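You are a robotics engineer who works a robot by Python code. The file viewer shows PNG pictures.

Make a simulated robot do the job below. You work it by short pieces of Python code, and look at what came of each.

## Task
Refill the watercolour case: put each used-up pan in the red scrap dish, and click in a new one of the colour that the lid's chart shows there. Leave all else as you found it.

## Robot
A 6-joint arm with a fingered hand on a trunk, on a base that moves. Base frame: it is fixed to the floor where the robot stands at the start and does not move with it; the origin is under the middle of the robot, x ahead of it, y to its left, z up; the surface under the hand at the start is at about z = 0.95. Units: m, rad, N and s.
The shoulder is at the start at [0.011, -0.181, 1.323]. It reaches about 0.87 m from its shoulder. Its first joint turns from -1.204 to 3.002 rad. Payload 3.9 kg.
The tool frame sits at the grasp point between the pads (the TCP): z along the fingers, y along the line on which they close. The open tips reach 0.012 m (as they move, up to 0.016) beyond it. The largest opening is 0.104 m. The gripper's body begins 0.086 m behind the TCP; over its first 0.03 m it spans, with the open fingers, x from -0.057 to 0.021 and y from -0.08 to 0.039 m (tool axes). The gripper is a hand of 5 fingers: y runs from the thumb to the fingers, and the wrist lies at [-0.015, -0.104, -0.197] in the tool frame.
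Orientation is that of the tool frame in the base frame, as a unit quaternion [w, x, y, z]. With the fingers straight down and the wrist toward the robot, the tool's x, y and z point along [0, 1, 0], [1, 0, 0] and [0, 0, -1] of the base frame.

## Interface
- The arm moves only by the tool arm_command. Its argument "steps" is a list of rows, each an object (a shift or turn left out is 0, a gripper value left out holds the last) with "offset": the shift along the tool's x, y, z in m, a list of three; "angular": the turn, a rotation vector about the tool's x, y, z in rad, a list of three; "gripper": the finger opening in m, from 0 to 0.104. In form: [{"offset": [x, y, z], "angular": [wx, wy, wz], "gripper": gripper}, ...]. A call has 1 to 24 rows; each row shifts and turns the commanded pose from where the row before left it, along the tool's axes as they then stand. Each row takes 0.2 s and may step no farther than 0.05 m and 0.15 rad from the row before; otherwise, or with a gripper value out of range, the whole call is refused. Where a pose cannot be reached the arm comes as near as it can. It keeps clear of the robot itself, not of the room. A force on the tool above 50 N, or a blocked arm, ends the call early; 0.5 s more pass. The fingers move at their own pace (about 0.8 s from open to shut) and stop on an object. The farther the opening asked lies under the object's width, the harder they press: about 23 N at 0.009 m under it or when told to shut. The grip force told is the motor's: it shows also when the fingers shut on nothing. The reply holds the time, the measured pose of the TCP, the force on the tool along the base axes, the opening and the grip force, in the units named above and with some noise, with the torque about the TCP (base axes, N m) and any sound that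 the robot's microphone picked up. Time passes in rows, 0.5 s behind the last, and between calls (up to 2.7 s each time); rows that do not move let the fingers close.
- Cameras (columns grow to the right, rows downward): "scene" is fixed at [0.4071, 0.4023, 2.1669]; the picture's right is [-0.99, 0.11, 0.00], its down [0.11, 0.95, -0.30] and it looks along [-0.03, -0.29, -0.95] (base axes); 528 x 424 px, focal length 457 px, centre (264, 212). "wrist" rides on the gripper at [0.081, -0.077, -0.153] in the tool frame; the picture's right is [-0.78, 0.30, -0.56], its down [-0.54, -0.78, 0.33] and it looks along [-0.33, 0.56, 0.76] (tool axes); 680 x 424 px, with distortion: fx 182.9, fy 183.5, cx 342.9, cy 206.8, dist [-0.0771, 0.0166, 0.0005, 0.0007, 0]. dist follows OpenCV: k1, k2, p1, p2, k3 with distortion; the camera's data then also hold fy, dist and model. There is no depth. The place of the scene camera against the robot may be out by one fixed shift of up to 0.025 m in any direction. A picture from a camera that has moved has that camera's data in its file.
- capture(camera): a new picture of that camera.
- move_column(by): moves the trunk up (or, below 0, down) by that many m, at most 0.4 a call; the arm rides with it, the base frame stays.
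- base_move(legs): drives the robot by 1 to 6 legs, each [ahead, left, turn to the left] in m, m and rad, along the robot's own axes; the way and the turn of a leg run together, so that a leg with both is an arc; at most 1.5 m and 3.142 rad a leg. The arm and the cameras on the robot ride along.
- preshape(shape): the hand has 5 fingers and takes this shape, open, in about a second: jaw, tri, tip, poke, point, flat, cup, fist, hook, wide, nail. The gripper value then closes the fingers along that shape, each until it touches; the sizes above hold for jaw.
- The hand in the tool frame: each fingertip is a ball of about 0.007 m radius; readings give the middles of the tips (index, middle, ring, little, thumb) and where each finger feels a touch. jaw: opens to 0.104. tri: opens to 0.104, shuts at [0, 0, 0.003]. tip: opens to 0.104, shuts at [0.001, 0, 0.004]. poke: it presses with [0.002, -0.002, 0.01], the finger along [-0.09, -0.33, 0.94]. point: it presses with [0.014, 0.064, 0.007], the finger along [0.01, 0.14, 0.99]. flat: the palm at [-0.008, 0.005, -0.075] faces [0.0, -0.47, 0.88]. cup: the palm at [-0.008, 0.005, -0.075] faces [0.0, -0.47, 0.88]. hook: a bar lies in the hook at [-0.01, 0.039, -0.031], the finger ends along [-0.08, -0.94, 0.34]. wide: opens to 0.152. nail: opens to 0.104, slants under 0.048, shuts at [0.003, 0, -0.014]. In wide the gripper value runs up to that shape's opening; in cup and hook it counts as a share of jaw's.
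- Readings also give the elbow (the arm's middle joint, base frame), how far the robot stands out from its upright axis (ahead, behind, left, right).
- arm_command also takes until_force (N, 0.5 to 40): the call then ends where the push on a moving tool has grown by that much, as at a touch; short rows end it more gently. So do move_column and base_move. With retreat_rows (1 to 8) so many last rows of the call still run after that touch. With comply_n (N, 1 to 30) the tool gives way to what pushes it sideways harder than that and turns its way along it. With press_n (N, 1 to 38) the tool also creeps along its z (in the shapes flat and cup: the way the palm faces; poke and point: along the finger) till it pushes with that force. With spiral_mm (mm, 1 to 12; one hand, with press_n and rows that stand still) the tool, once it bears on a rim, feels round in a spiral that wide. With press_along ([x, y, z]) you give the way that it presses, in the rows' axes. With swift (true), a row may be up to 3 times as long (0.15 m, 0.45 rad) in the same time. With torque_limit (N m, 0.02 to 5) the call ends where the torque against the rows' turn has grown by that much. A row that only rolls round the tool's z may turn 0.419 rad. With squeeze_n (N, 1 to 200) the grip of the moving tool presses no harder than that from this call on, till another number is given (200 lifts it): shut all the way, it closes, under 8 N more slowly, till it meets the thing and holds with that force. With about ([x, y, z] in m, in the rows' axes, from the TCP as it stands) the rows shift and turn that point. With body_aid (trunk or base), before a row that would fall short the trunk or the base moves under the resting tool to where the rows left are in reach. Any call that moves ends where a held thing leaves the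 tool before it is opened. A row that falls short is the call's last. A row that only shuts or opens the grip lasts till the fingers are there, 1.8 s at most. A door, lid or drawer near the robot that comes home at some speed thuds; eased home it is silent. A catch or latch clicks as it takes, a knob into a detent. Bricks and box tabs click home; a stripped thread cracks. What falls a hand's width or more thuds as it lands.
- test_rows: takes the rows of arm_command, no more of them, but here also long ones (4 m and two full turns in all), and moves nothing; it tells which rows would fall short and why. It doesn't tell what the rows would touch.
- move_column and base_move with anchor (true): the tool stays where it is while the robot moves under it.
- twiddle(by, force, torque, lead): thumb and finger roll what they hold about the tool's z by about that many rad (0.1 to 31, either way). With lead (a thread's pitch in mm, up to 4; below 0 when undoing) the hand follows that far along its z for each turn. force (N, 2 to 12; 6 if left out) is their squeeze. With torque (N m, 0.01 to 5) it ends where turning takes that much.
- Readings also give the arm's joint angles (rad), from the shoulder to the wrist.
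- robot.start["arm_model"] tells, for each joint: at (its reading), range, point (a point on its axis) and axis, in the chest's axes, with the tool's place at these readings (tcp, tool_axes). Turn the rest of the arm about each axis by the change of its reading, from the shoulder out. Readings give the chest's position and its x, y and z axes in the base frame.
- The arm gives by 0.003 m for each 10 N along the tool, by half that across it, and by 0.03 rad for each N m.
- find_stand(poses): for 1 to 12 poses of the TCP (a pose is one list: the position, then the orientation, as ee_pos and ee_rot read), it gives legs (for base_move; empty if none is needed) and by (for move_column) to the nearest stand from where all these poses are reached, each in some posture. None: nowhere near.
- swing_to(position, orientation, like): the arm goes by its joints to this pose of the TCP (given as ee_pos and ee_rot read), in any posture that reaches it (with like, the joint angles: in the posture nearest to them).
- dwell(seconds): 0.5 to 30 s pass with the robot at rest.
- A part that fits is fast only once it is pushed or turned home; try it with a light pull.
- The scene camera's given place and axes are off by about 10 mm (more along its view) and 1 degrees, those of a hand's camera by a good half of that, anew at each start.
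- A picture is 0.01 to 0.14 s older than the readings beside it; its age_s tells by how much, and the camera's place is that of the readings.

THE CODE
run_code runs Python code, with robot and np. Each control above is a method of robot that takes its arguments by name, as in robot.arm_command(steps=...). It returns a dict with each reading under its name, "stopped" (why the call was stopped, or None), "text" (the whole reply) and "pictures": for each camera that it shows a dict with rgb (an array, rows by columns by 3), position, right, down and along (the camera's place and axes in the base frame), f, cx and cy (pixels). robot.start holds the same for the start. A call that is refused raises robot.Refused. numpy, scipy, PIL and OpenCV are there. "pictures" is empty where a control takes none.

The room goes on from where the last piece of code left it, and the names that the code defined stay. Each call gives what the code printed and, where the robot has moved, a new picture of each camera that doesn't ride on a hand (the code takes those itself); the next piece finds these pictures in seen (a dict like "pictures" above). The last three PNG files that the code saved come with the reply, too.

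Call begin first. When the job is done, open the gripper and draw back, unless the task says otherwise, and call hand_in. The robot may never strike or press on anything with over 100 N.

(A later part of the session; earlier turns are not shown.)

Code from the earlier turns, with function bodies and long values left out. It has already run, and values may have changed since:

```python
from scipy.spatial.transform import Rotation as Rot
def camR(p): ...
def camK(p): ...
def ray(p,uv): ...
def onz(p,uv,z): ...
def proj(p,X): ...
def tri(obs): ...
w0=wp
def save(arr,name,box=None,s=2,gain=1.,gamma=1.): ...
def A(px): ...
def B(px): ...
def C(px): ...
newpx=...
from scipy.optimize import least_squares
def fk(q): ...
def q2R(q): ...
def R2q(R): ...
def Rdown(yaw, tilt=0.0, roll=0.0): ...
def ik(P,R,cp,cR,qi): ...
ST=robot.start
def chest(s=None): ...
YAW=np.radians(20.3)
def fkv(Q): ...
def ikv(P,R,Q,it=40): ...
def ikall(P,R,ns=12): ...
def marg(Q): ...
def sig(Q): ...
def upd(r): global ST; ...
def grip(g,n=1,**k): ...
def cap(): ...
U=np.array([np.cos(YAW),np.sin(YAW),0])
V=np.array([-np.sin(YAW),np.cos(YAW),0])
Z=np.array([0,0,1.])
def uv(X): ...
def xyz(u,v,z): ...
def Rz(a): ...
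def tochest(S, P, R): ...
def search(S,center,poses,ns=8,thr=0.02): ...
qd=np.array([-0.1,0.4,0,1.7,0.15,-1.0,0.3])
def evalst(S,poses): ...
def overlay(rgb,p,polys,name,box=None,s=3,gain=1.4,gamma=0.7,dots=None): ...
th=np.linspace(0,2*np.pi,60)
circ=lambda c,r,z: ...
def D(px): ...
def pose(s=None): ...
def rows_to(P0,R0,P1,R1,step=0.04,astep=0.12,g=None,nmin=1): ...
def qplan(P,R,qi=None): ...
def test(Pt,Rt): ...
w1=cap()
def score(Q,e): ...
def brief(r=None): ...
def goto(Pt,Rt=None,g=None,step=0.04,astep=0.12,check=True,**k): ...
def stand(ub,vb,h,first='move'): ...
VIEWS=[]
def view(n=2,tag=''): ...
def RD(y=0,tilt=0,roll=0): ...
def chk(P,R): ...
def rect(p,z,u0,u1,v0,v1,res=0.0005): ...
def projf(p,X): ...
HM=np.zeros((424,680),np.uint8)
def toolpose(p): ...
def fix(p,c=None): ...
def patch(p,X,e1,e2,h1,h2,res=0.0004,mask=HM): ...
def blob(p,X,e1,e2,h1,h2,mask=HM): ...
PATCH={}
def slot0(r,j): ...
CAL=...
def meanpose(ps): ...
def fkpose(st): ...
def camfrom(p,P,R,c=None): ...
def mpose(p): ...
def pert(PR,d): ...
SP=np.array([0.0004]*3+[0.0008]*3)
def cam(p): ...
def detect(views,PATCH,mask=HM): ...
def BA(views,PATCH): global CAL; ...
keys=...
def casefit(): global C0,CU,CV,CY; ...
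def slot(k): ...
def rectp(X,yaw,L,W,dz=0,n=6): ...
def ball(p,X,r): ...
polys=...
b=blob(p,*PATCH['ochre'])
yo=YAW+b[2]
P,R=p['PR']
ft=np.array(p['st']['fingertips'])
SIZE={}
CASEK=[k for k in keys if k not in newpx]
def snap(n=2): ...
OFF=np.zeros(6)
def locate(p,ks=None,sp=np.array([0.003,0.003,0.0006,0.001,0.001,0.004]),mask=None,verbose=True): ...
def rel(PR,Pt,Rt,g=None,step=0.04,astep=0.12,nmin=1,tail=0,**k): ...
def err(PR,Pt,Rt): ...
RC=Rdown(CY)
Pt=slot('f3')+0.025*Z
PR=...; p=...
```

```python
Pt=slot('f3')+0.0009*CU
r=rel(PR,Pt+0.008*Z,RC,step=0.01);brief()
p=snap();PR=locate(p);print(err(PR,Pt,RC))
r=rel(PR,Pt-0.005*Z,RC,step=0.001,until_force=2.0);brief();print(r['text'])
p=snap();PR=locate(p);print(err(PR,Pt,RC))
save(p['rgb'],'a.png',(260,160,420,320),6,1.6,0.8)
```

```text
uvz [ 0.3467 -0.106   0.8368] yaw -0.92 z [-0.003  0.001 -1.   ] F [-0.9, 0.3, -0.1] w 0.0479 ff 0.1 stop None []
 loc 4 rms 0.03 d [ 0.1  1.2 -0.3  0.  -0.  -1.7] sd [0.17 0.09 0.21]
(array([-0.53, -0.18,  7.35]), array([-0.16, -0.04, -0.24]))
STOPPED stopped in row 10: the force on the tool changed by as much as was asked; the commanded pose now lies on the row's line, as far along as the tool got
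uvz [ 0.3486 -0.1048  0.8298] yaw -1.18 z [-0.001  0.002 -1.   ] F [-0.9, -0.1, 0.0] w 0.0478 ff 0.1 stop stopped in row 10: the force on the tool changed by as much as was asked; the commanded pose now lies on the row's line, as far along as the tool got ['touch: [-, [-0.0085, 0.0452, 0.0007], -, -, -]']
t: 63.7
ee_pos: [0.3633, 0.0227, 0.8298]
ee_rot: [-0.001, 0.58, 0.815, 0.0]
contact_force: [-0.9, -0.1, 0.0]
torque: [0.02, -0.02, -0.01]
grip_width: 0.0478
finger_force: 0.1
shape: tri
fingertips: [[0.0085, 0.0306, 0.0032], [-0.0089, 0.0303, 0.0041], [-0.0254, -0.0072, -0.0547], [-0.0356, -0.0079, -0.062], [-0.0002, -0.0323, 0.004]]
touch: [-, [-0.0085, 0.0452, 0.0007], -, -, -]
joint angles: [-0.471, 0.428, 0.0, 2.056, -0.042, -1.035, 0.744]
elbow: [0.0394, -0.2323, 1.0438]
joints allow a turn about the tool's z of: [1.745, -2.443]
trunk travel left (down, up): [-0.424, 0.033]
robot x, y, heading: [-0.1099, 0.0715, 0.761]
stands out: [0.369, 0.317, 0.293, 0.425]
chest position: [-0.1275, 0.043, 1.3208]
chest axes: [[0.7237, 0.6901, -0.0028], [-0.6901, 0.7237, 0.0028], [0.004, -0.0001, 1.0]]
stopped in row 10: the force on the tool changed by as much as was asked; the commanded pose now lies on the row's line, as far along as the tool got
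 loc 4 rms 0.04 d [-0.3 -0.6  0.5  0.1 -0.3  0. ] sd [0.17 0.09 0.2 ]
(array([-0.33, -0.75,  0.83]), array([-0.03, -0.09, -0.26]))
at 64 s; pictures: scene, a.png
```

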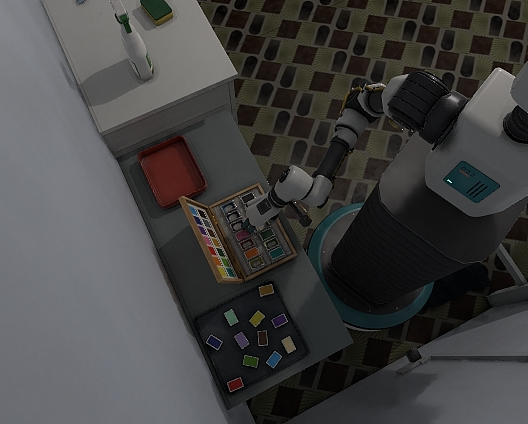

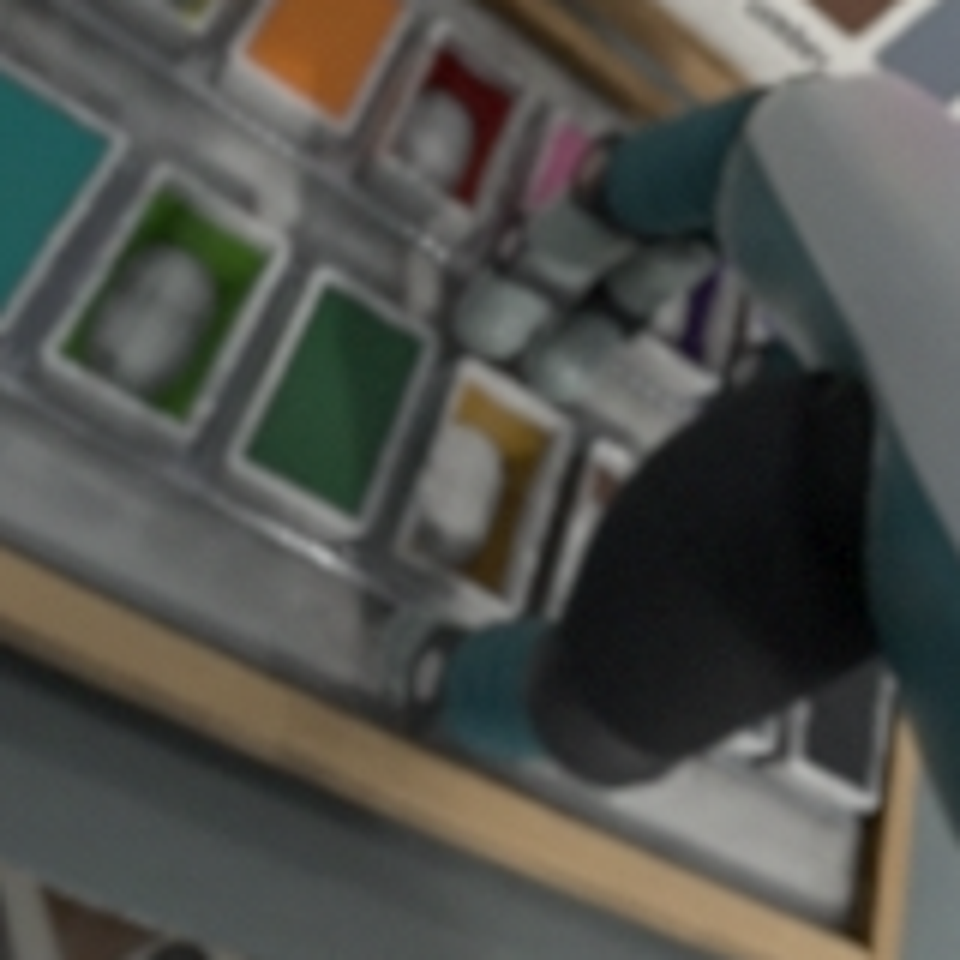

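```python
Pt=slot('f3')+0.0005*CU
r=rel(PR,Pt+0.002*Z,RC,g=0.044,tail=2);brief();print(ST['fingertips'])
p=snap();PR=locate(p);print(err(PR,Pt,RC))
r=rel(PR,Pt-0.005*Z,RC,step=0.001,until_force=2.0);brief()
p=snap();PR=locate(p);print(err(PR,Pt,RC))
save(p['rgb'],'a.png',(260,160,420,320),6,1.6,0.8)
```

```text
uvz [ 0.3472 -0.1058  0.8317] yaw -0.51 z [ 0.001  0.003 -1.   ] F [-0.56, 0.41, 0.26] w 0.0441 ff 0.0 stop None []
[[0.0075, 0.0293, 0.0035], [-0.0079, 0.029, 0.0037], [-0.0254, -0.0072, -0.0547], [-0.0356, -0.0079, -0.062], [0.0009, -0.0304, 0.0034]]
 loc 3 rms 0.03 d [-0.4  0.8 -0.1 -0.1  0.1 -1. ] sd [0.25 0.1  0.34]
(array([-0.45, -0.52,  1.63]), array([ 0.02, -0.14,  0.22]))
STOPPED stopped in row 5: the force on the tool changed by as much as was asked; the commanded pose now lies on the row's line, as far along as the tool got
uvz [ 0.3456 -0.1059  0.8302] yaw -0.6 z [ 0.003  0.002 -1.   ] F [-0.4, -0.7, 1.2] w 0.0442 ff 0.0 stop stopped in row 5: the force on the tool changed by as much as was asked; the commanded pose now lies on the row's line, as far along as the tool got ['touch: [-, [-0.0078, 0.0465, -0.0016], -, -, -]']
 loc 3 rms 0.04 d [ 0.9  0.1  0.  -0.  -0.  -0.4] sd [0.25 0.1  0.33]
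(array([-0.14,  0.22, -0.63]), array([ 0.2 , -0.13,  0.25]))
at 66 s; pictures: scene, a.png
```

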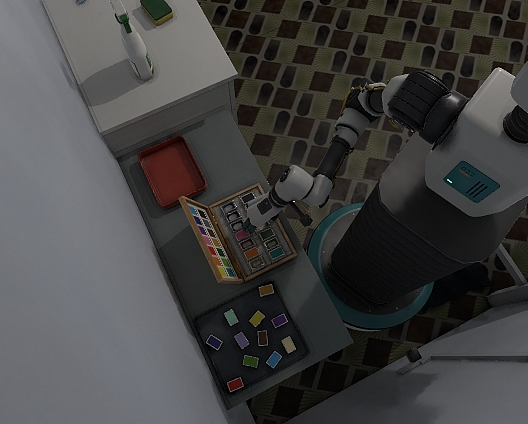

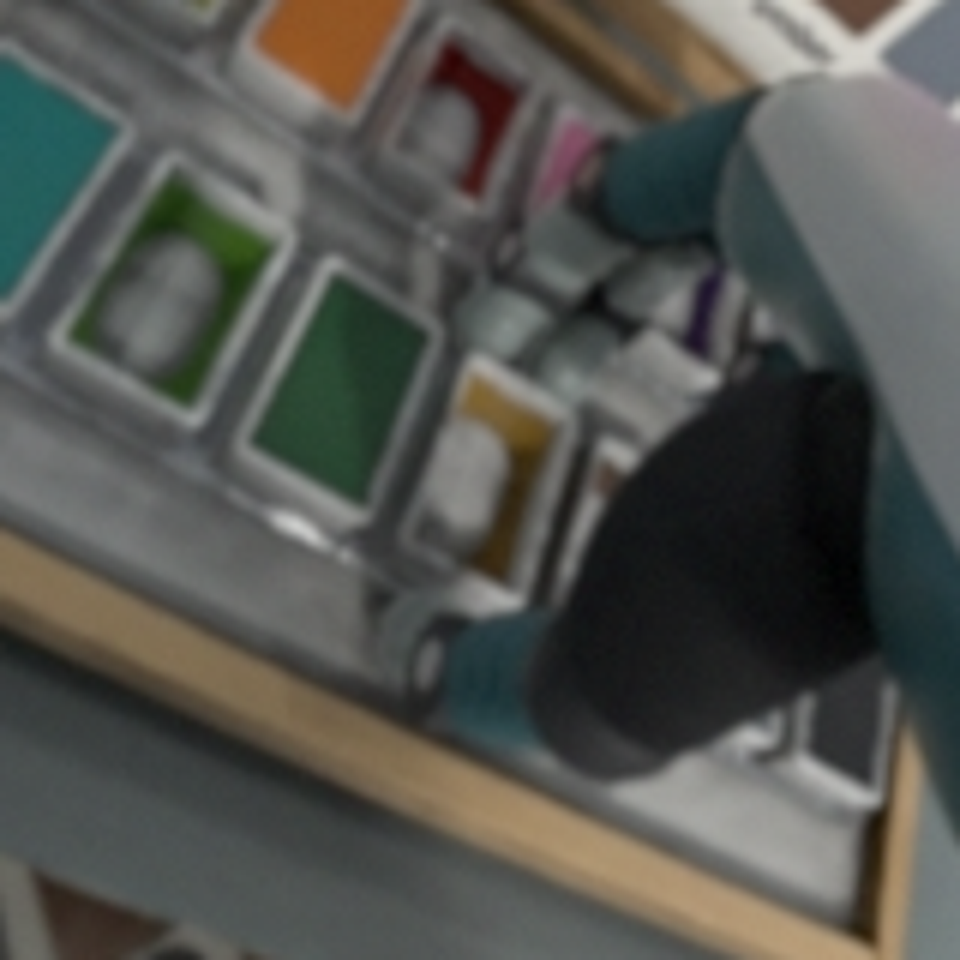

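```python
def lines(r): return [l for l in r['text'].split('\n') if l.split(':')[0] not in ('t','ee_pos','ee_rot','contact_force','torque','grip_width','finger_force','shape','fingertips','joint angles','elbow',"joints allow a turn about the tool's z of",'trunk travel left (down, up)','robot x, y, heading','stands out','chest position','chest axes','mean force')]
def brief(r=None):
    r=r or ST
    P,R=pose(r)
    print('uvz',uv(P).round(4),'yaw',round(np.degrees(np.arctan2(R[1,1],R[0,1])-YAW),1),'F',r.get('mean force',r['contact_force']),'w',r['grip_width'],'ff',r['finger_force'],[l[:160] for l in lines(r)])
def dz(d,n=1,tail=0,**k):
    return upd(robot.arm_command(steps=[dict(offset=[0,0,-d/n])]*n+[{}]*tail,**k))
dz(0.0005);brief()
r=grip(0.028,3,squeeze_n=18);brief();print(r['fingertips'])
p=snap();PR=locate(p);print(err(PR,Pt,RC));ims=[p['rgb'][160:320,260:420]]
for i in range(4):
    dz(0.0015,2,tail=2);brief()
p=snap();PR=locate(p);print(err(PR,Pt,RC));ims.append(p['rgb'][160:320,260:420])
save(np.hstack(ims),'a.png',None,5,1.6,0.8)
```

```text
uvz [ 0.3471 -0.1057  0.8299] yaw -0.6 F [0.2, 0.2, 0.4] w 0.0442 ff 0.1 []
uvz [ 0.3469 -0.1072  0.8312] yaw -0.6 F [1.01, 0.31, 0.13] w 0.0334 ff 14.1 ['touch: [[0.0089, 0.0198, 0.0035], [-0.0073, 0.0213, 0.0072], -, -, [0.0001, -0.0203, 0.003]]']
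[[0.0087, 0.0242, 0.0036], [-0.0091, 0.0253, 0.0042], [-0.0251, -0.0068, -0.0637], [-0.0357, -0.0065, -0.0692], [0.0002, -0.0245, 0.0024]]
 loc 3 rms 0.05 d [ 0.2  0.9  0.4  0.1 -0.1 -0.2] sd [0.25 0.1  0.34]
(array([ 0.22, -0.38,  0.51]), array([0.09, 0.25, 0.27]))
uvz [ 0.3468 -0.1068  0.8316] yaw -0.6 F [2.09, 0.19, -1.12] w 0.0329 ff 13.0 ['touch: [[0.0091, 0.0199, 0.0038], [-0.0081, 0.0214, 0.0061], -, -, [0.0003, -0.0204, 0.0026]]']
uvz [ 0.3463 -0.1061  0.8295] yaw -0.6 F [2.45, 1.04, -3.98] w 0.0327 ff 12.5 ['touch: [[0.0088, 0.02, 0.0035], [-0.0079, 0.0216, 0.0062], -, -, [-0.0004, -0.019, 0.0031]]']
uvz [ 0.3481 -0.1055  0.8335] yaw -0.5 F [0.19, 0.18, -0.4] w 0.0326 ff 12.0 ['touch: [[0.0089, 0.0196, 0.004], [-0.0092, 0.0201, 0.004], -, -, [-0.0001, -0.0208, 0.0028]]', 'heard: pop']
uvz [ 0.3465 -0.1064  0.8364] yaw -0.5 F [-0.03, -0.24, 0.17] w 0.0326 ff 12.0 ['touch: [[0.0088, 0.0201, 0.0048], [-0.0094, 0.0194, 0.004], -, -, [-0.0005, -0.0204, 0.0024]]']
 loc 5 rms 0.03 d [-0.5  0.3  0.1 -0.1 -0.   0.1] sd [0.16 0.09 0.19]
(array([0.4 , 0.57, 6.44]), array([0.05, 0.3 , 0.27]))
at 72 s; pictures: scene, a.png
```

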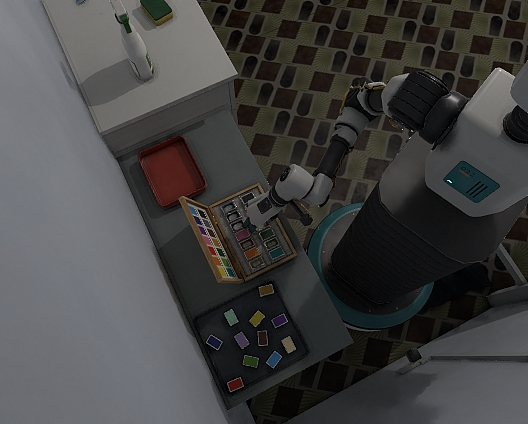

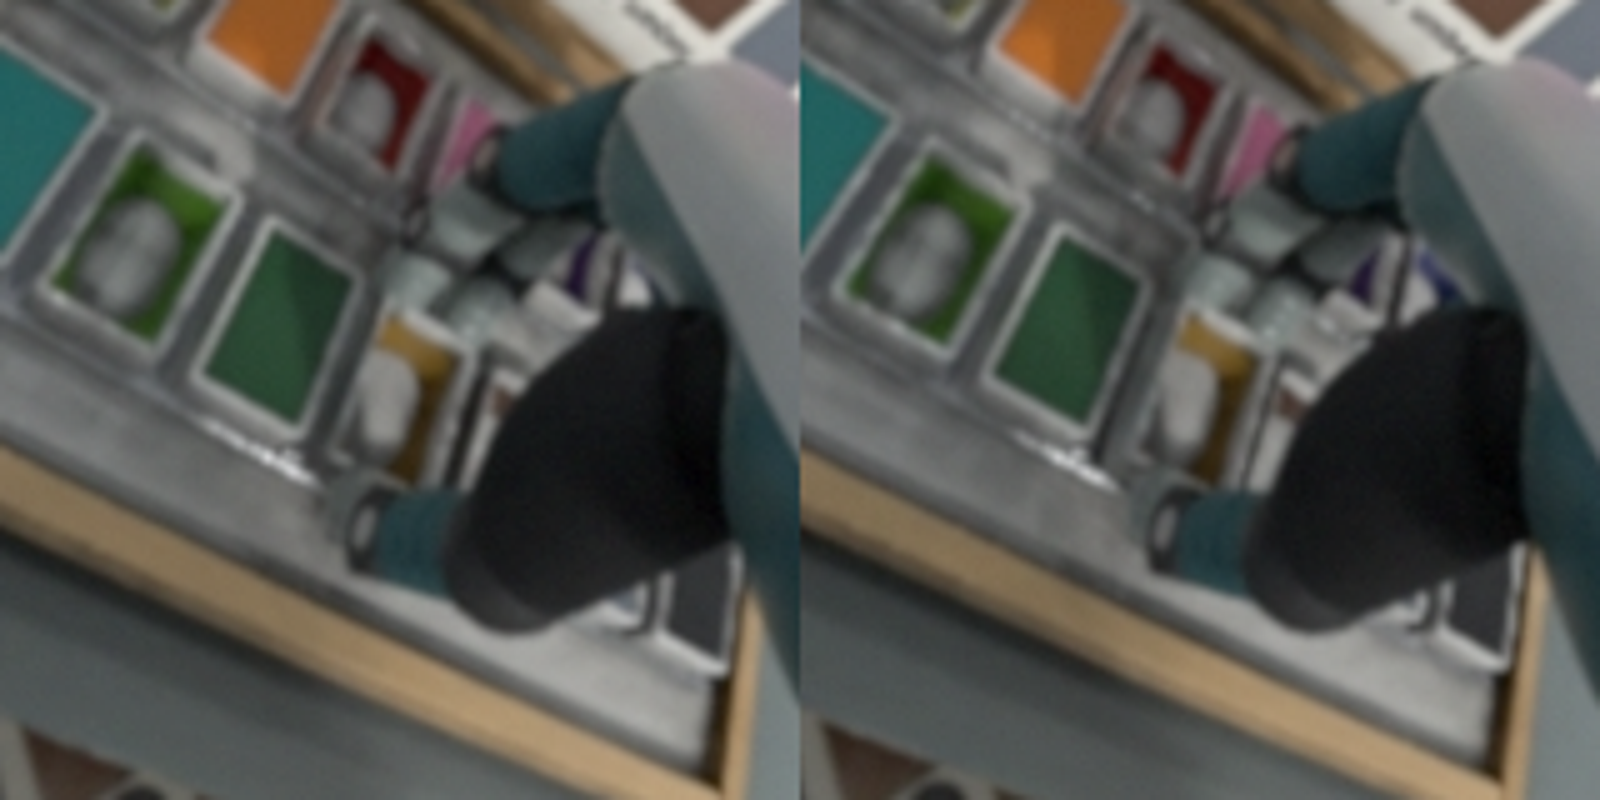

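```python
dz(0.03,3);brief();p=snap();PR=locate(p);save(p['rgb'],'a.png',(220,140,440,340),5,1.6,0.8)
for n,o in dict(lidR=[(5,(452,87)),(3,(441,77)),(4,(407,65)),(8,(470,177))],lidL=[(6,(310,22)),(8,(341,39)),(12,(447,62)),(0,(342,102))],caseFL=[(5,(156,349)),(6,(190,287)),(8,(116,304)),(0,(181,305))],caseFR=[(5,(411,335)),(6,(412,374)),(8,(411,393)),(0,(351,382))]).items():
    X,e=tri([(cam(VIEWS[i]),q) for i,q in o]);print(n,uv(X),np.round(e,4))
for nm,w,qs in (('w0',w0,[(437,411),(149,328),(252,208),(478,278)]),('w1',w1,[(548,486),(330,420),(395,310),(570,372)])):
    for z in (0.825,0.835): print(nm,z,[uv(onz(fix(w),np.array(q)/2-.25,z))[:2].round(3).tolist() for q in qs])
print('wall',[uv(onz(fix(w1),np.array(q)/2-.25,0.803)).round(3) for q in [(280,245),(430,298),(575,358)]],[uv(onz(fix(w0),np.array(q)/2-.25,0.803)).round(3) for q in [(5,62),(130,120),(505,268)]])
for n,a,b in [('counter',(433,727),(705,753)),('counter',(560,190),(645,293))]:
    X,e=tri([(fix(w0),np.array(a)/2-.25),(fix(w1),np.array(b)/2-.25)]);print(n,uv(X),np.round(e,4))
```

```text
uvz [ 0.3465 -0.1068  0.8669] yaw -0.6 F [-0.2, -0.4, -0.1] w 0.0326 ff 12.0 ['touch: [[0.0094, 0.0195, 0.0039], [-0.0085, 0.0199, 0.0051], -, -, [-0.0005, -0.0202, 0.0027]]']
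 loc 10 rms 0.05 d [-0.2  0.2 -0.3 -0.2  0.  -1.3] sd [0.15 0.1  0.18]
lidR [ 0.5277 -0.2393  0.9878] [0.0022 0.0016 0.0016 0.0008]
lidL [0.5278 0.0179 0.9888] [0.0004 0.0007 0.0007 0.0011]
caseFL [0.2961 0.0215 0.8233] [0.0007 0.0005 0.0002 0.0008]
caseFR [ 0.2922 -0.2328  0.8235] [0.0002 0.0002 0.0002 0.0003]
w0 0.825 [[0.435, -0.491], [0.455, -0.29], [0.595, -0.293], [0.607, -0.49]]
w0 0.835 [[0.431, -0.491], [0.45, -0.296], [0.588, -0.298], [0.599, -0.49]]
w1 0.825 [[0.43, -0.478], [0.453, -0.293], [0.599, -0.299], [0.599, -0.497]]
w1 0.835 [[0.424, -0.474], [0.447, -0.295], [0.589, -0.301], [0.589, -0.493]]
wall [array([ 0.656, -0.183,  0.803]), array([ 0.663, -0.321,  0.803]), array([ 0.654, -0.514,  0.803])] [array([ 0.661, -0.151,  0.803]), array([ 0.657, -0.196,  0.803]), array([ 0.655, -0.514,  0.803])]
counter [ 0.2066 -0.5374  0.9395] [0.0008 0.0008]
counter [ 0.6624 -0.5443  0.9448] [0.0001 0.0001]
at 73 s; pictures: scene, a.png
```

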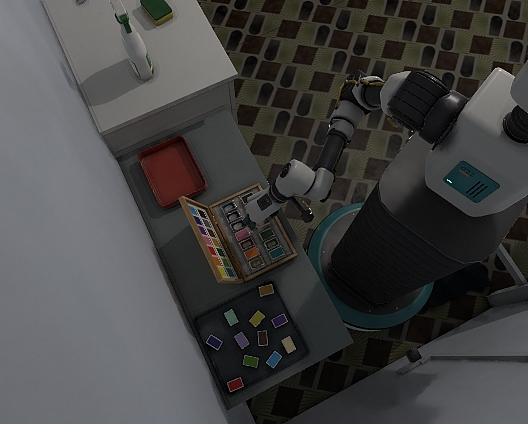

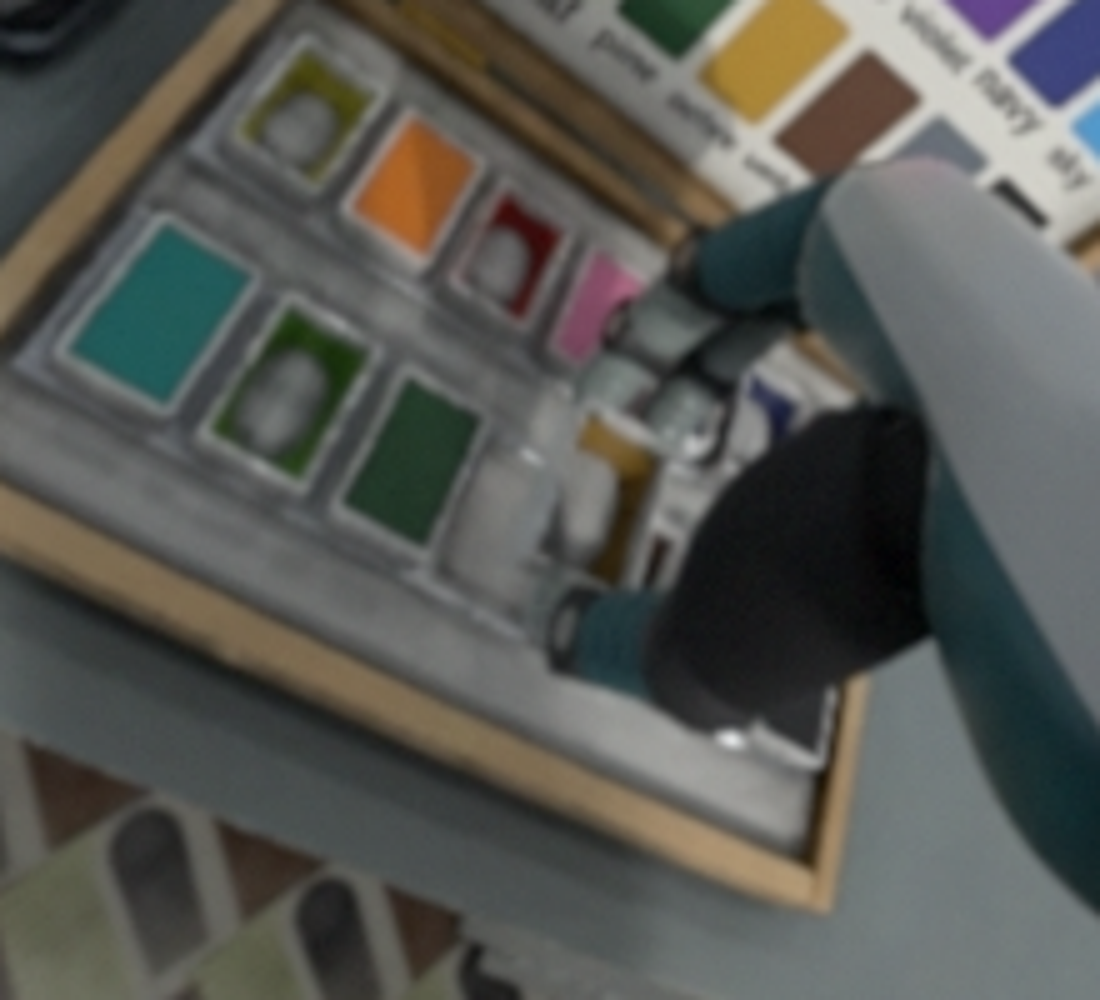

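```python
HS=np.array([[0.008,0.046,-0.03,0.012],[0.008,0.04,-0.06,0.015],[-0.045,0.035,-0.06,0.012],[-0.015,0,-0.1,0.042],[0,-0.045,-0.05,0.02],[-0.015,-0.06,-0.15,0.045],[0.081,-0.077,-0.16,0.03],[0.04,-0.08,-0.165,0.025],[0,0.025,0.003,0.01],[0,-0.025,0.003,0.01]])
W5_0=np.array([0.422,-0.4306,-0.079])
def boxd(X,lo,hi):
    d=np.maximum(np.array(lo)-X,X-np.array(hi));return np.linalg.norm(np.maximum(d,0),axis=1)+np.minimum(d.max(1),0)
def clear(P,R,pts):
    S=[np.c_[P+HS[:,:3]@R.T,HS[:,3]]]
    fa=pts[4]-pts[3];ax6=None
    W5=pts[4]+0.206*AX5;S.append(np.c_[np.linspace(pts[3],W5,8),np.full(8,0.045)]);S.append(np.c_[[W5,pts[5],pts[6],pts[3]],[0.05,0.05,0.045,0.06]])
    S=np.vstack(S);X=np.c_[S[:,:3]@U,S[:,:3]@V,S[:,2]];r=S[:,3]
    a=np.array([0.061,0,0.165]);a/=np.linalg.norm(a);n=np.array([a[2],0,-a[0]]);Y=X-[0.464,0,0.825]
    return dict(lid=(boxd(np.c_[Y@n,Y[:,1],Y@a],[0,-0.24,0],[0.02,0.022,0.178])-r).min(),counter=(boxd(X,[0.205,-2,0],[1,-0.537,0.95])-r).min(),wall=(0.657-X[:,0]-r).min())
def pathchk(wps,st=None,n=4,verbose=True):
    global AX5
    cp,cR=chest(st) if not isinstance(st,tuple) else st
    q=qd.copy();worst={}
    for (P0,R0),(P1,R1) in zip(wps[:-1],wps[1:]):
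        rv=Rot.from_matrix(R0.T@R1).as_rotvec();seg={}
        for t in np.linspace(0,1,n+1):
            P=P0+(P1-P0)*t;R=R0@Rot.from_rotvec(rv*t).as_matrix()
            Q,e,pts=ikv((cR.T@(P-cp))[None],(cR.T@R)[None],q[None],20);s_,b_=score(Q,e);s_=s_[0] if b_[0]<0 else -1
            if s_>0:q=Q[0]
            AX5=cR@fkv(Q)[3][0,4]
            c=clear(P,R,pts[0]@cR.T+cp);c['score']=s_
            for k,v in c.items(): seg[k]=min(seg.get(k,9),v);worst[k]=min(worst.get(k,9),v)
        if verbose: print(uv(P1).round(3),{k:round(float(v),3) for k,v in seg.items()},Q[0].round(2))
    return worst
def W(u,v,z,y=0,t=0,r=0): return (xyz(u,v,z),RD(y,t,r))
for y in (-15,-25,-35):
    print(y);pathchk([W(.347,-.107,.867),W(.40,-.18,.865,-15),W(.43,-.30,.86,y),W(.49,-.36,.86,y),W(.49,-.36,.82,y),W(.55,-.36,.82,y),W(.55,-.43,.82,y),W(.48,-.43,.82,y)])
```

```text
-15
[ 0.4   -0.18   0.865] {'lid': 0.029, 'counter': 0.27, 'wall': 0.198, 'score': 0.07} [-0.47  0.78  0.    1.99  0.09 -1.09  1.15]
[ 0.43 -0.3   0.86] {'lid': 0.014, 'counter': 0.172, 'wall': 0.168, 'score': 0.016} [-0.8   1.28  0.    1.71  0.19 -0.58  1.62]
[ 0.49 -0.36  0.86] {'lid': 0.053, 'counter': 0.112, 'wall': 0.108, 'score': 0.016} [-0.37  1.09  0.    1.42  0.61 -0.63  0.88]
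[ 0.49 -0.36  0.82] {'lid': 0.052, 'counter': 0.112, 'wall': 0.108, 'score': 0.054} [-0.23  0.93  0.    1.29  0.57 -0.62  0.71]
[ 0.55 -0.36  0.82] {'lid': 0.002, 'counter': 0.112, 'wall': 0.048, 'score': 0.06} [ 0.17  0.81  0.    0.96  0.61 -0.69  0.35]
[ 0.55 -0.43  0.82] {'lid': 0.002, 'counter': 0.042, 'wall': 0.048, 'score': 0.011} [ 0.49  0.84  0.    0.46  0.9  -0.61 -0.2 ]
[ 0.48 -0.43  0.82] {'lid': 0.065, 'counter': 0.042, 'wall': 0.048, 'score': 0.011} [-0.22  1.01  0.    1.11  0.86 -0.51  0.45]
-25
[ 0.4   -0.18   0.865] {'lid': 0.029, 'counter': 0.27, 'wall': 0.198, 'score': 0.07} [-0.47  0.78  0.    1.99  0.09 -1.09  1.15]
[ 0.43 -0.3   0.86] {'lid': 0.016, 'counter': 0.169, 'wall': 0.17, 'score': 0.035} [-0.66  1.16  0.    1.74  0.24 -0.8   1.56]
[ 0.49 -0.36  0.86] {'lid': 0.048, 'counter': 0.109, 'wall': 0.11, 'score': 0.035} [-0.32  1.04  0.    1.43  0.47 -0.76  1.07]
[ 0.49 -0.36  0.82] {'lid': 0.034, 'counter': 0.109, 'wall': 0.11, 'score': 0.062} [-0.2   0.89  0.    1.29  0.41 -0.73  0.94]
[ 0.55 -0.36  0.82] {'lid': -0.015, 'counter': 0.109, 'wall': 0.05, 'score': 0.067} [ 0.18  0.77  0.    0.97  0.42 -0.74  0.63]
[ 0.55 -0.43  0.82] {'lid': -0.015, 'counter': 0.039, 'wall': 0.05, 'score': 0.028} [ 0.39  0.82  0.    0.59  0.64 -0.61  0.24]
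[ 0.48 -0.43  0.82] {'lid': 0.054, 'counter': 0.039, 'wall': 0.05, 'score': 0.028} [-0.22  0.97  0.    1.13  0.62 -0.58  0.77]
-35
[ 0.4   -0.18   0.865] {'lid': 0.029, 'counter': 0.27, 'wall': 0.198, 'score': 0.07} [-0.47  0.78  0.    1.99  0.09 -1.09  1.15]
[ 0.43 -0.3   0.86] {'lid': 0.018, 'counter': 0.168, 'wall': 0.173, 'score': 0.051} [-0.54  1.05  0.    1.75  0.24 -1.    1.56]
[ 0.49 -0.36  0.86] {'lid': 0.03, 'counter': 0.108, 'wall': 0.113, 'score': 0.051} [-0.25  0.98  0.    1.43  0.38 -0.9   1.21]
[ 0.49 -0.36  0.82] {'lid': 0.016, 'counter': 0.108, 'wall': 0.113, 'score': 0.071} [-0.15  0.85  0.    1.29  0.29 -0.85  1.11]
[ 0.55 -0.36  0.82] {'lid': -0.021, 'counter': 0.108, 'wall': 0.053, 'score': 0.071} [ 0.21  0.73  0.    0.95  0.26 -0.82  0.85]
[ 0.55 -0.43  0.82] {'lid': -0.021, 'counter': 0.038, 'wall': 0.053, 'score': 0.033} [ 0.39  0.79  0.    0.6   0.42 -0.65  0.56]
[ 0.48 -0.43  0.82] {'lid': 0.049, 'counter': 0.038, 'wall': 0.053, 'score': 0.033} [-0.18  0.94  0.    1.13  0.46 -0.69  1.01]
at 73 s; pictures: none, as the robot has not moved
```

```python
for wps in ([W(.38,-.107,.867),W(.38,-.19,.86,-30),W(.39,-.27,.855,-45),W(.42,-.33,.855,-40),W(.47,-.38,.855,-25)],[W(.38,-.107,.867),W(.385,-.17,.855,-20),W(.40,-.28,.85,-40),W(.47,-.38,.85,-25)]):
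    pathchk(wps);print()
for u in (0.472,0.53):
  for v in (-0.35,-0.375,-0.40,-0.425,-0.445):
    print(u,v,end=' ')
    for y in (0,-10,-20):
        w_=pathchk([W(u,v,.85,y),W(u,v,.815,y)],n=1,verbose=False);print('|',y,np.round(list(w_.values()),3),end='')
    print()
```

```text
[ 0.38 -0.19  0.86] {'lid': 0.047, 'counter': 0.279, 'wall': 0.218, 'score': 0.076} [-0.45  0.68  0.    2.   -0.03 -1.26  1.33]
[ 0.39  -0.27   0.855] {'lid': 0.046, 'counter': 0.198, 'wall': 0.217, 'score': 0.059} [-0.53  0.91  0.    1.89  0.12 -1.24  1.68]
[ 0.42  -0.33   0.855] {'lid': 0.067, 'counter': 0.138, 'wall': 0.185, 'score': 0.041} [-0.63  1.13  0.    1.72  0.26 -0.95  1.72]
[ 0.47  -0.38   0.855] {'lid': 0.07, 'counter': 0.089, 'wall': 0.13, 'score': 0.041} [-0.47  1.12  0.    1.44  0.48 -0.65  1.19]

[ 0.385 -0.17   0.855] {'lid': 0.04, 'counter': 0.289, 'wall': 0.214, 'score': 0.081} [-0.44  0.65  0.    2.   -0.01 -1.17  1.16]
[ 0.4  -0.28  0.85] {'lid': 0.034, 'counter': 0.188, 'wall': 0.205, 'score': 0.058} [-0.56  0.95  0.    1.84  0.14 -1.12  1.64]
[ 0.47 -0.38  0.85] {'lid': 0.064, 'counter': 0.089, 'wall': 0.13, 'score': 0.05} [-0.44  1.09  0.    1.42  0.47 -0.65  1.16]

0.472 -0.35 | 0 [0.085 0.128 0.127 0.04 ]| -10 [0.074 0.125 0.126 0.047]| -20 [0.057 0.121 0.127 0.056]
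0.472 -0.375 | 0 [0.099 0.103 0.127 0.037]| -10 [0.081 0.1   0.126 0.042]| -20 [0.062 0.096 0.127 0.051]
0.472 -0.4 | 0 [0.111 0.078 0.127 0.036]| -10 [0.092 0.075 0.126 0.039]| -20 [0.074 0.071 0.127 0.047]
0.472 -0.425 | 0 [0.126 0.053 0.127 0.037]| -10 [0.108 0.05  0.126 0.037]| -20 [0.089 0.046 0.127 0.044]
0.472 -0.445 | 0 [0.14  0.033 0.127 0.038]| -10 [0.122 0.03  0.126 0.037]| -20 [0.104 0.026 0.127 0.042]
0.53 -0.35 | 0 [0.039 0.128 0.069 0.056]| -10 [0.021 0.125 0.068 0.063]| -20 [0.003 0.121 0.069 0.072]
0.53 -0.375 | 0 [0.052 0.103 0.069 0.048]| -10 [0.034 0.1   0.068 0.055]| -20 [0.016 0.096 0.069 0.063]
0.53 -0.4 | 0 [0.071 0.078 0.069 0.037]| -10 [0.052 0.075 0.068 0.046]| -20 [0.036 0.071 0.069 0.054]
0.53 -0.425 | 0 [0.091 0.053 0.069 0.01 ]| -10 [0.074 0.05  0.068 0.033]| -20 [0.059 0.046 0.069 0.042]
0.53 -0.445 | 0 [ 0.109  0.033  0.069 -1.   ]| -10 [0.092 0.03  0.068 0.004]| -20 [0.077 0.026 0.069 0.028]
at 73 s; pictures: none, as the robot has not moved
```

```python
def path(wps,g=None,step=0.03,astep=0.1,minclear=0.008,**k):
    P,R=pose();w_=pathchk([(P,R)]+wps,verbose=False)
    if min(w_['lid'],w_['counter'],w_['wall'])<minclear or w_['score']<0.02: raise Exception(str(w_))
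    rw=[]
    for P1,R1 in wps:
        rw+=rows_to(P,R,P1,R1,step,astep,g);P,R=P1,R1
    while rw:
        t=robot.test_rows(steps=rw[:24])['text']
        if not t.startswith('every row'): raise Exception(t)
        r=upd(robot.arm_command(steps=rw[:24],**k));rw=rw[24:]
        if r['stopped']: raise Exception('STOPPED '+r['stopped'])
    return r
TODISH=[W(.385,-.18,.86,-25),W(.395,-.275,.857,-42),W(.47,-.37,.857,-25)]
path(TODISH+[W(.53,-.415,.855,-10)]);brief()
p=snap();c=cam(p);P,R=p['PR']
overlay(p['rgb'],c,[rectp(np.r_[P[:2],0.806],YAW-0.17,0.039,0.025),rectp(xyz(.52,-.393,.828),YAW,0.155,0.2)],'a.png',None,2,1.4,0.8)
```

```text
uvz [ 0.5332 -0.4138  0.8539] yaw -9.7 F [0.9, 0.6, 0.5] w 0.0328 ff 12.4 ['touch: [[0.0088, 0.0201, 0.0038], [-0.0091, 0.0202, 0.0036], -, -, [-0.0003, -0.02, 0.0035]]']
at 77 s; pictures: scene, a.png
```

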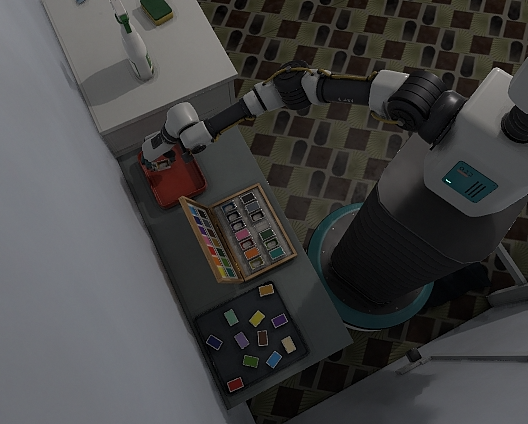

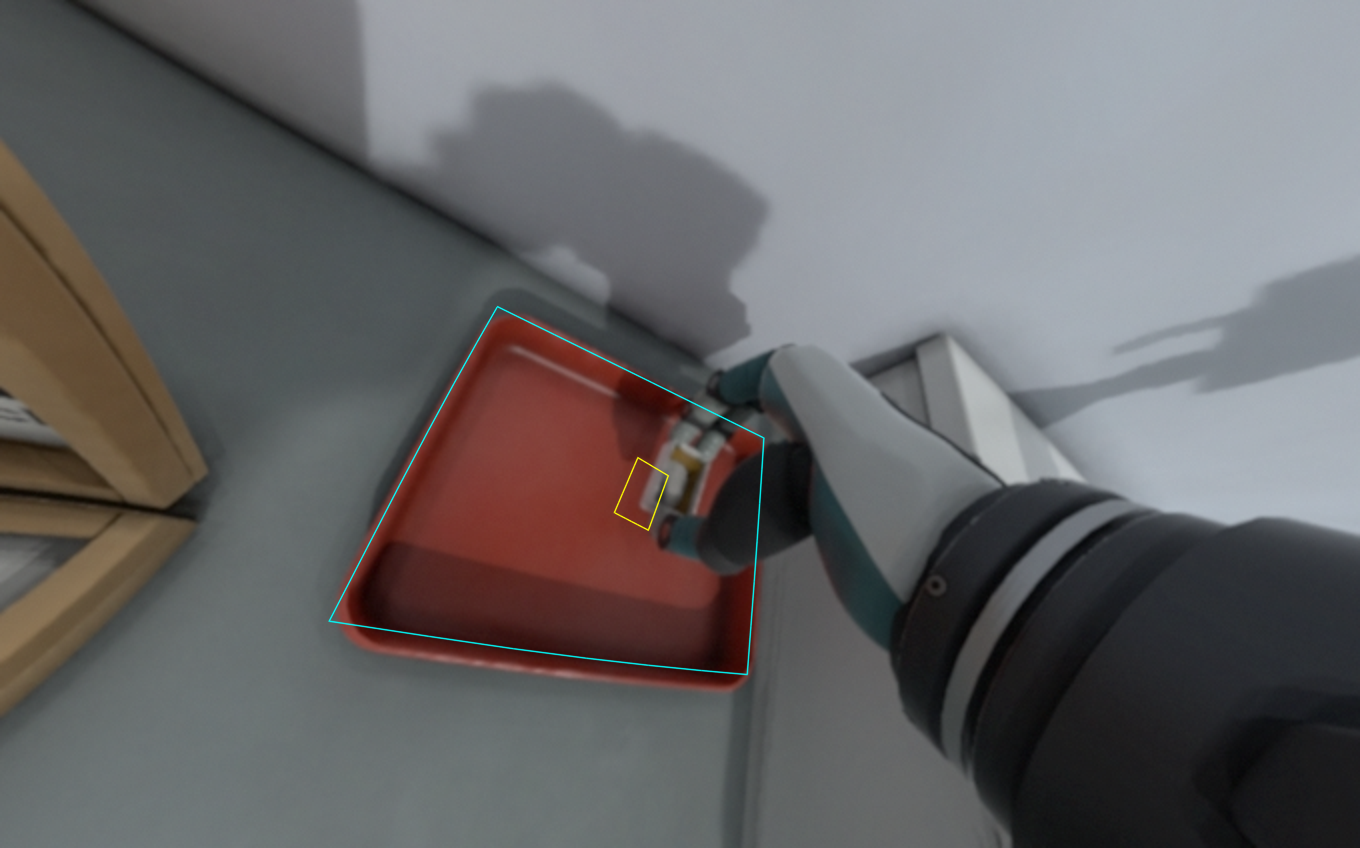

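```python
goto(*W(.527,-.415,.83,-10));
r=dz(0.02,10,until_force=2.0);brief()
dz(0.001);grip(0.046,2);brief()
dz(0.04,3);brief();p=snap();save(p['rgb'],'a.png',(150,130,450,360),4,1.5,0.8)
```

```text
uvz [ 0.5237 -0.4161  0.8507] yaw -10.3 F [1.7, 1.1, -0.6] w 0.0335 ff 14.6 ['touch: [[0.0077, 0.0205, 0.0049], [-0.0089, 0.0181, 0.0032], -, -, [0.0008, -0.0198, 0.0026]]']
uvz [ 0.5248 -0.4155  0.8505] yaw -10.3 F [0.15, 0.13, 0.07] w 0.046 ff 0.1 []
uvz [ 0.5246 -0.4149  0.8911] yaw -10.3 F [0.0, 0.2, 0.0] w 0.0457 ff 0.1 []
at 84 s; pictures: scene, a.png
```

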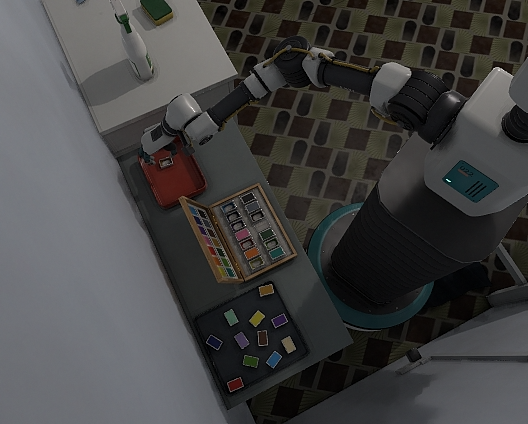

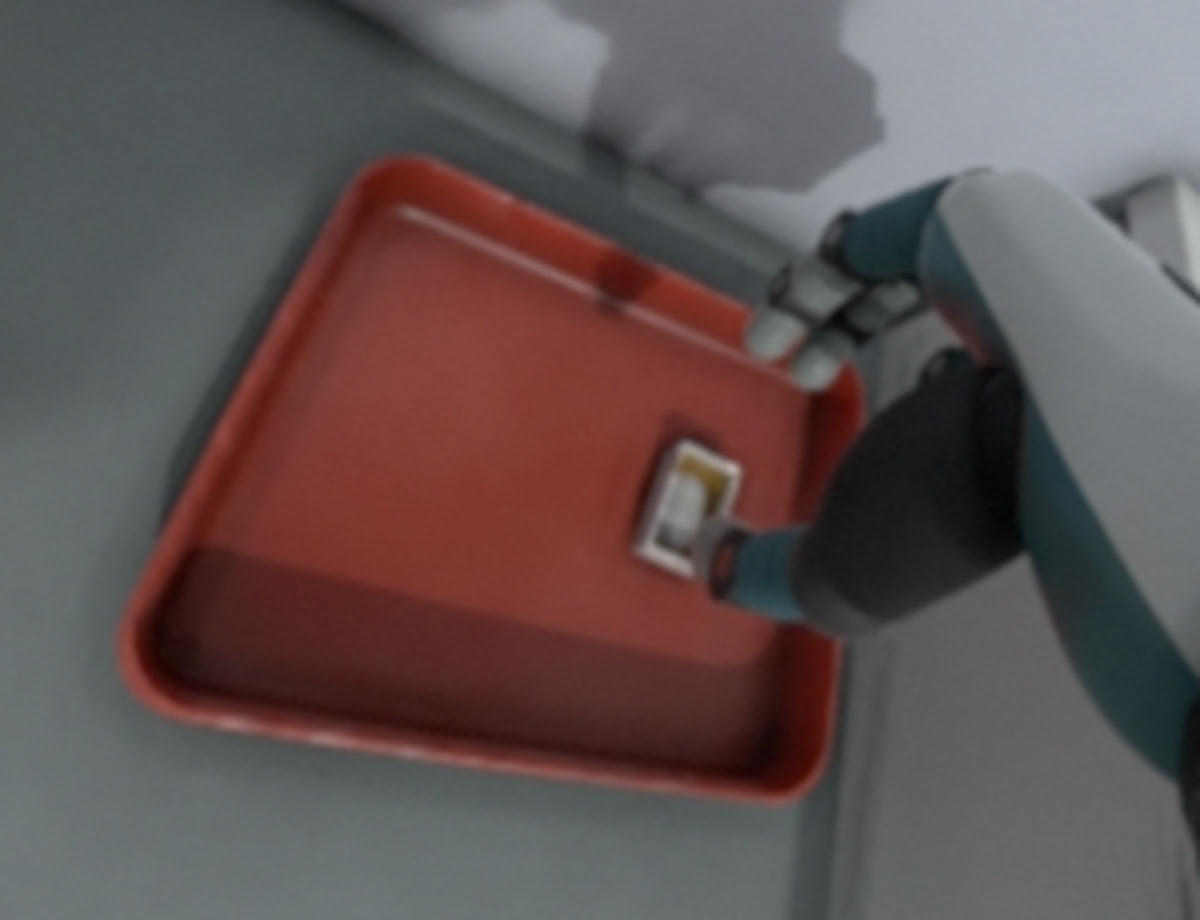

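```python
def servo(Pt,Rt,tol=0.0006,n=3,ks=None,g=None,verbose=False):
    for i in range(n+1):
        p=snap();PR=locate(p,ks,verbose=verbose);e,a=err(PR,Pt,Rt)
        if (np.hypot(e[0],e[1])<tol*1000 and abs(e[2])<1.5 and abs(a).max()<0.6) or i==n: break
        rel(PR,Pt,Rt,g=g)
    print(' servo',i,e,a,'d',(p.get('d',OFF)*1000).round(1));return p,PR
def pull(k):
    Pt=slot(k)+0.0003*CU
    p,PR=servo(Pt+0.016*Z,RC)
    rel(PR,Pt+0.0005*Z,RC,step=0.002,until_force=2.5);brief()
    p=snap();PR=locate(p);e,a=err(PR,Pt,RC);print(' at',e,a)
    if e[2]>2.0: raise Exception('not down')
    r=grip(0.028,3,squeeze_n=18);brief()
    if not 0.030<r['grip_width']<0.038: raise Exception('odd grip')
    r=dz(0.008,8,until_force=14);brief()
    if r['stopped']: raise Exception('stuck')
    r=dz(0.022,2);brief()
    if not 0.030<r['grip_width']<0.038: raise Exception('lost')
def scrap(u,v,y,k):
    path((TODISH if int(k[1])<5 else [W(.40,-.21,.858,-20)]+TODISH[1:])+[W(u,v,.855,y),W(u,v,.838,y)])
    r=dz(-0.026,13,until_force=2.0);brief()
    dz(0.001);grip(0.044,1)
    P,R=pose();goto(np.r_[P[:2],0.857]);p=snap();return p
def back(k):
    path(TODISH[::-1][:3 if int(k[1])<5 else 2]+([] if int(k[1])<5 else [W(.40,-.21,.858,-20)])+[(slot(k)+0.028*Z,RC),(slot(k)+0.016*Z+0.0003*CU,RC)])
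goto(*W(.51,-.40,.86,-15),g=0.05);grip(0.044)
back('f4');pull('f4')
p=scrap(.527,-.383,-5,'f4');save(p['rgb'],'a.png',(150,130,450,360),3,1.5,0.8)
```

```text
servo 1 [ 0.33  0.16 -0.32] [ 0.33 -0.12 -0.09] d [ 0.5  0.5  0.1 -0.1  0.3 -0.7]
uvz [ 0.3466 -0.1379  0.8297] yaw -0.9 F [0.4, 0.7, 1.1] w 0.0422 ff 0.0 ['touch: [-, [-0.0086, 0.0457, 0.0006], -, -, -]']
 loc 4 rms 0.06 d [-0.1 -0.5  0.6  0.1 -0.   0.4] sd [0.21 0.1  0.28]
 at [ 0.46 -0.    0.69] [-0.34  0.1  -0.07]
uvz [ 0.3469 -0.1379  0.8301] yaw -0.9 F [0.51, -0.22, 0.13] w 0.0328 ff 12.0 ['touch: [[0.0084, 0.0201, 0.0033], [-0.0073, 0.021, 0.0076], -, -, [0.0002, -0.0206, 0.0027]]']
uvz [ 0.3455 -0.1377  0.837 ] yaw -0.9 F [-0.3, -0.1, 0.2] w 0.0343 ff 15.7 ['touch: [[0.0084, 0.0206, 0.004], [-0.0083, 0.0192, 0.0043], -, -, [0.0008, -0.0197, 0.0023]]', 'heard: pop']
uvz [ 0.3476 -0.1367  0.8578] yaw -0.8 F [0.1, -0.5, -0.8] w 0.0343 ff 16.1 ['touch: [[0.0087, 0.0196, 0.0037], [-0.0076, 0.0205, 0.0041], -, -, [-0.0002, -0.0203, 0.0024]]']
uvz [ 0.528  -0.3852  0.8184] yaw -5.2 F [-0.2, 0.2, 1.1] w 0.034 ff 15.8 ['touch: [[0.0078, 0.0208, 0.0035], [-0.0073, 0.02, 0.0032], -, -, [0.0011, -0.0201, 0.0027]]', "stopped in row 12: the force on the tool changed by as much as was asked; the commanded pose now lies on the row's line, as far along as the tool got"]
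at 108 s; pictures: scene, a.png
```

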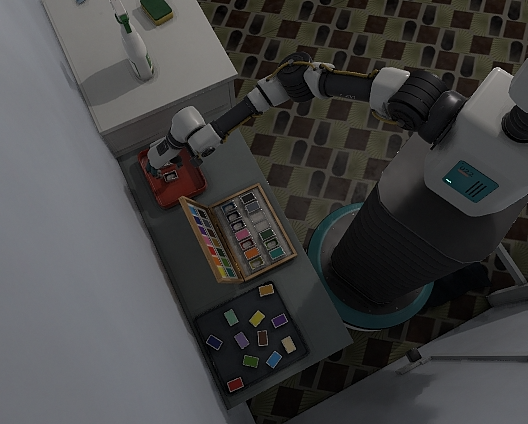

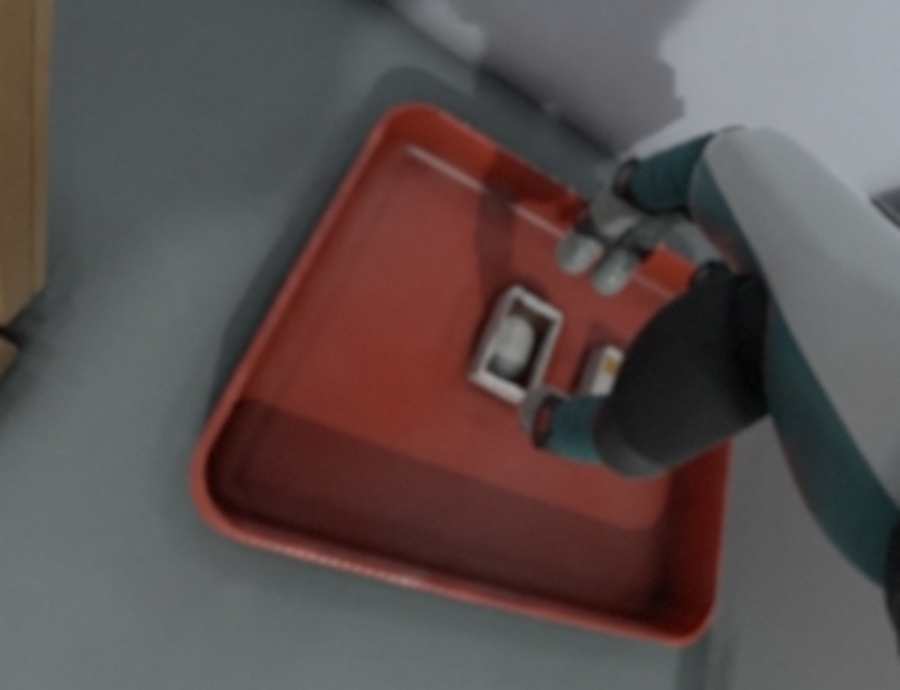

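```python
back('f1');pull('f1')
p=scrap(.525,-.352,0,'f1');save(p['rgb'],'a.png',(150,130,450,360),3,1.5,0.8)
for n,o in dict(hingeL=[(4,(490/4,78/4+190)),(8,(760/4+100,62/4+170)),(2,(680/4+60,278/4+60))]).items():
    X,e=tri([(cam(VIEWS[i]),q) for i,q in o]);print(n,uv(X),np.round(e,4))
print(pathchk([(slot('b2')+0.03*Z,RC),(slot('b2'),RC)]))
```

```text
servo 2 [0.31 0.3  0.14] [-0.13  0.14  0.05] d [ 0.1 -0.1  0.2  0.1 -0.1 -0.4]
uvz [ 0.3478 -0.0425  0.8312] yaw -0.8 F [0.1, -0.7, 0.7] w 0.0432 ff 0.0 ['touch: [-, [-0.0077, 0.0462, 0.0005], -, -, -]']
 loc 2 rms 0.01 d [ 0.3  0.3 -0.1  0.   0.  -1.3] sd [0.24 0.14 0.23]
 at [ 0.16 -0.26  0.3 ] [ 0.25 -0.14 -0.01]
uvz [ 0.3484 -0.0423  0.8315] yaw -0.8 F [0.42, 0.85, 0.82] w 0.0336 ff 14.8 ['touch: [[0.0087, 0.0203, 0.0039], [-0.0073, 0.0208, 0.008], -, -, [-0.0006, -0.0197, 0.0031]]']
uvz [ 0.3473 -0.0431  0.8377] yaw -0.8 F [0.3, 0.0, -0.5] w 0.0336 ff 14.5 ['touch: [[0.0094, 0.02, 0.0047], [-0.0079, 0.0197, 0.0035], -, -, [0.0004, -0.0202, 0.0034]]', 'heard: pop']
uvz [ 0.3469 -0.0405  0.8605] yaw -0.8 F [-0.2, 0.5, -0.1] w 0.0336 ff 14.5 ['touch: [[0.0088, 0.0201, 0.0044], [-0.0076, 0.0198, 0.0034], -, -, [0.0001, -0.0202, 0.0025]]']
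uvz [ 0.5268 -0.355   0.818 ] yaw -0.1 F [-0.5, 0.3, -0.1] w 0.0335 ff 13.7 ['touch: [[0.0091, 0.019, 0.0036], [-0.0094, 0.0192, 0.0043], -, -, [-0.0006, -0.0204, 0.0032]]', "stopped in row 12: the force on the tool changed by as much as was asked; the commanded pose now lies on the row's line, as far along as the tool got"]
hingeL [ 0.4662 -0.0281  0.8291] [0.0007 0.0005 0.0011]
[ 0.413 -0.075  0.83 ] {'lid': 0.004, 'counter': 0.343, 'wall': 0.186, 'score': 0.107} [-0.21  0.33  0.    1.88 -0.02 -1.1   0.59]
{'lid': np.float64(0.0044110383470881), 'counter': np.float64(0.3425826026764863), 'wall': np.float64(0.18551754490113614), 'score': np.float64(0.10706949167550694)}
at 132 s; pictures: scene, a.png
```

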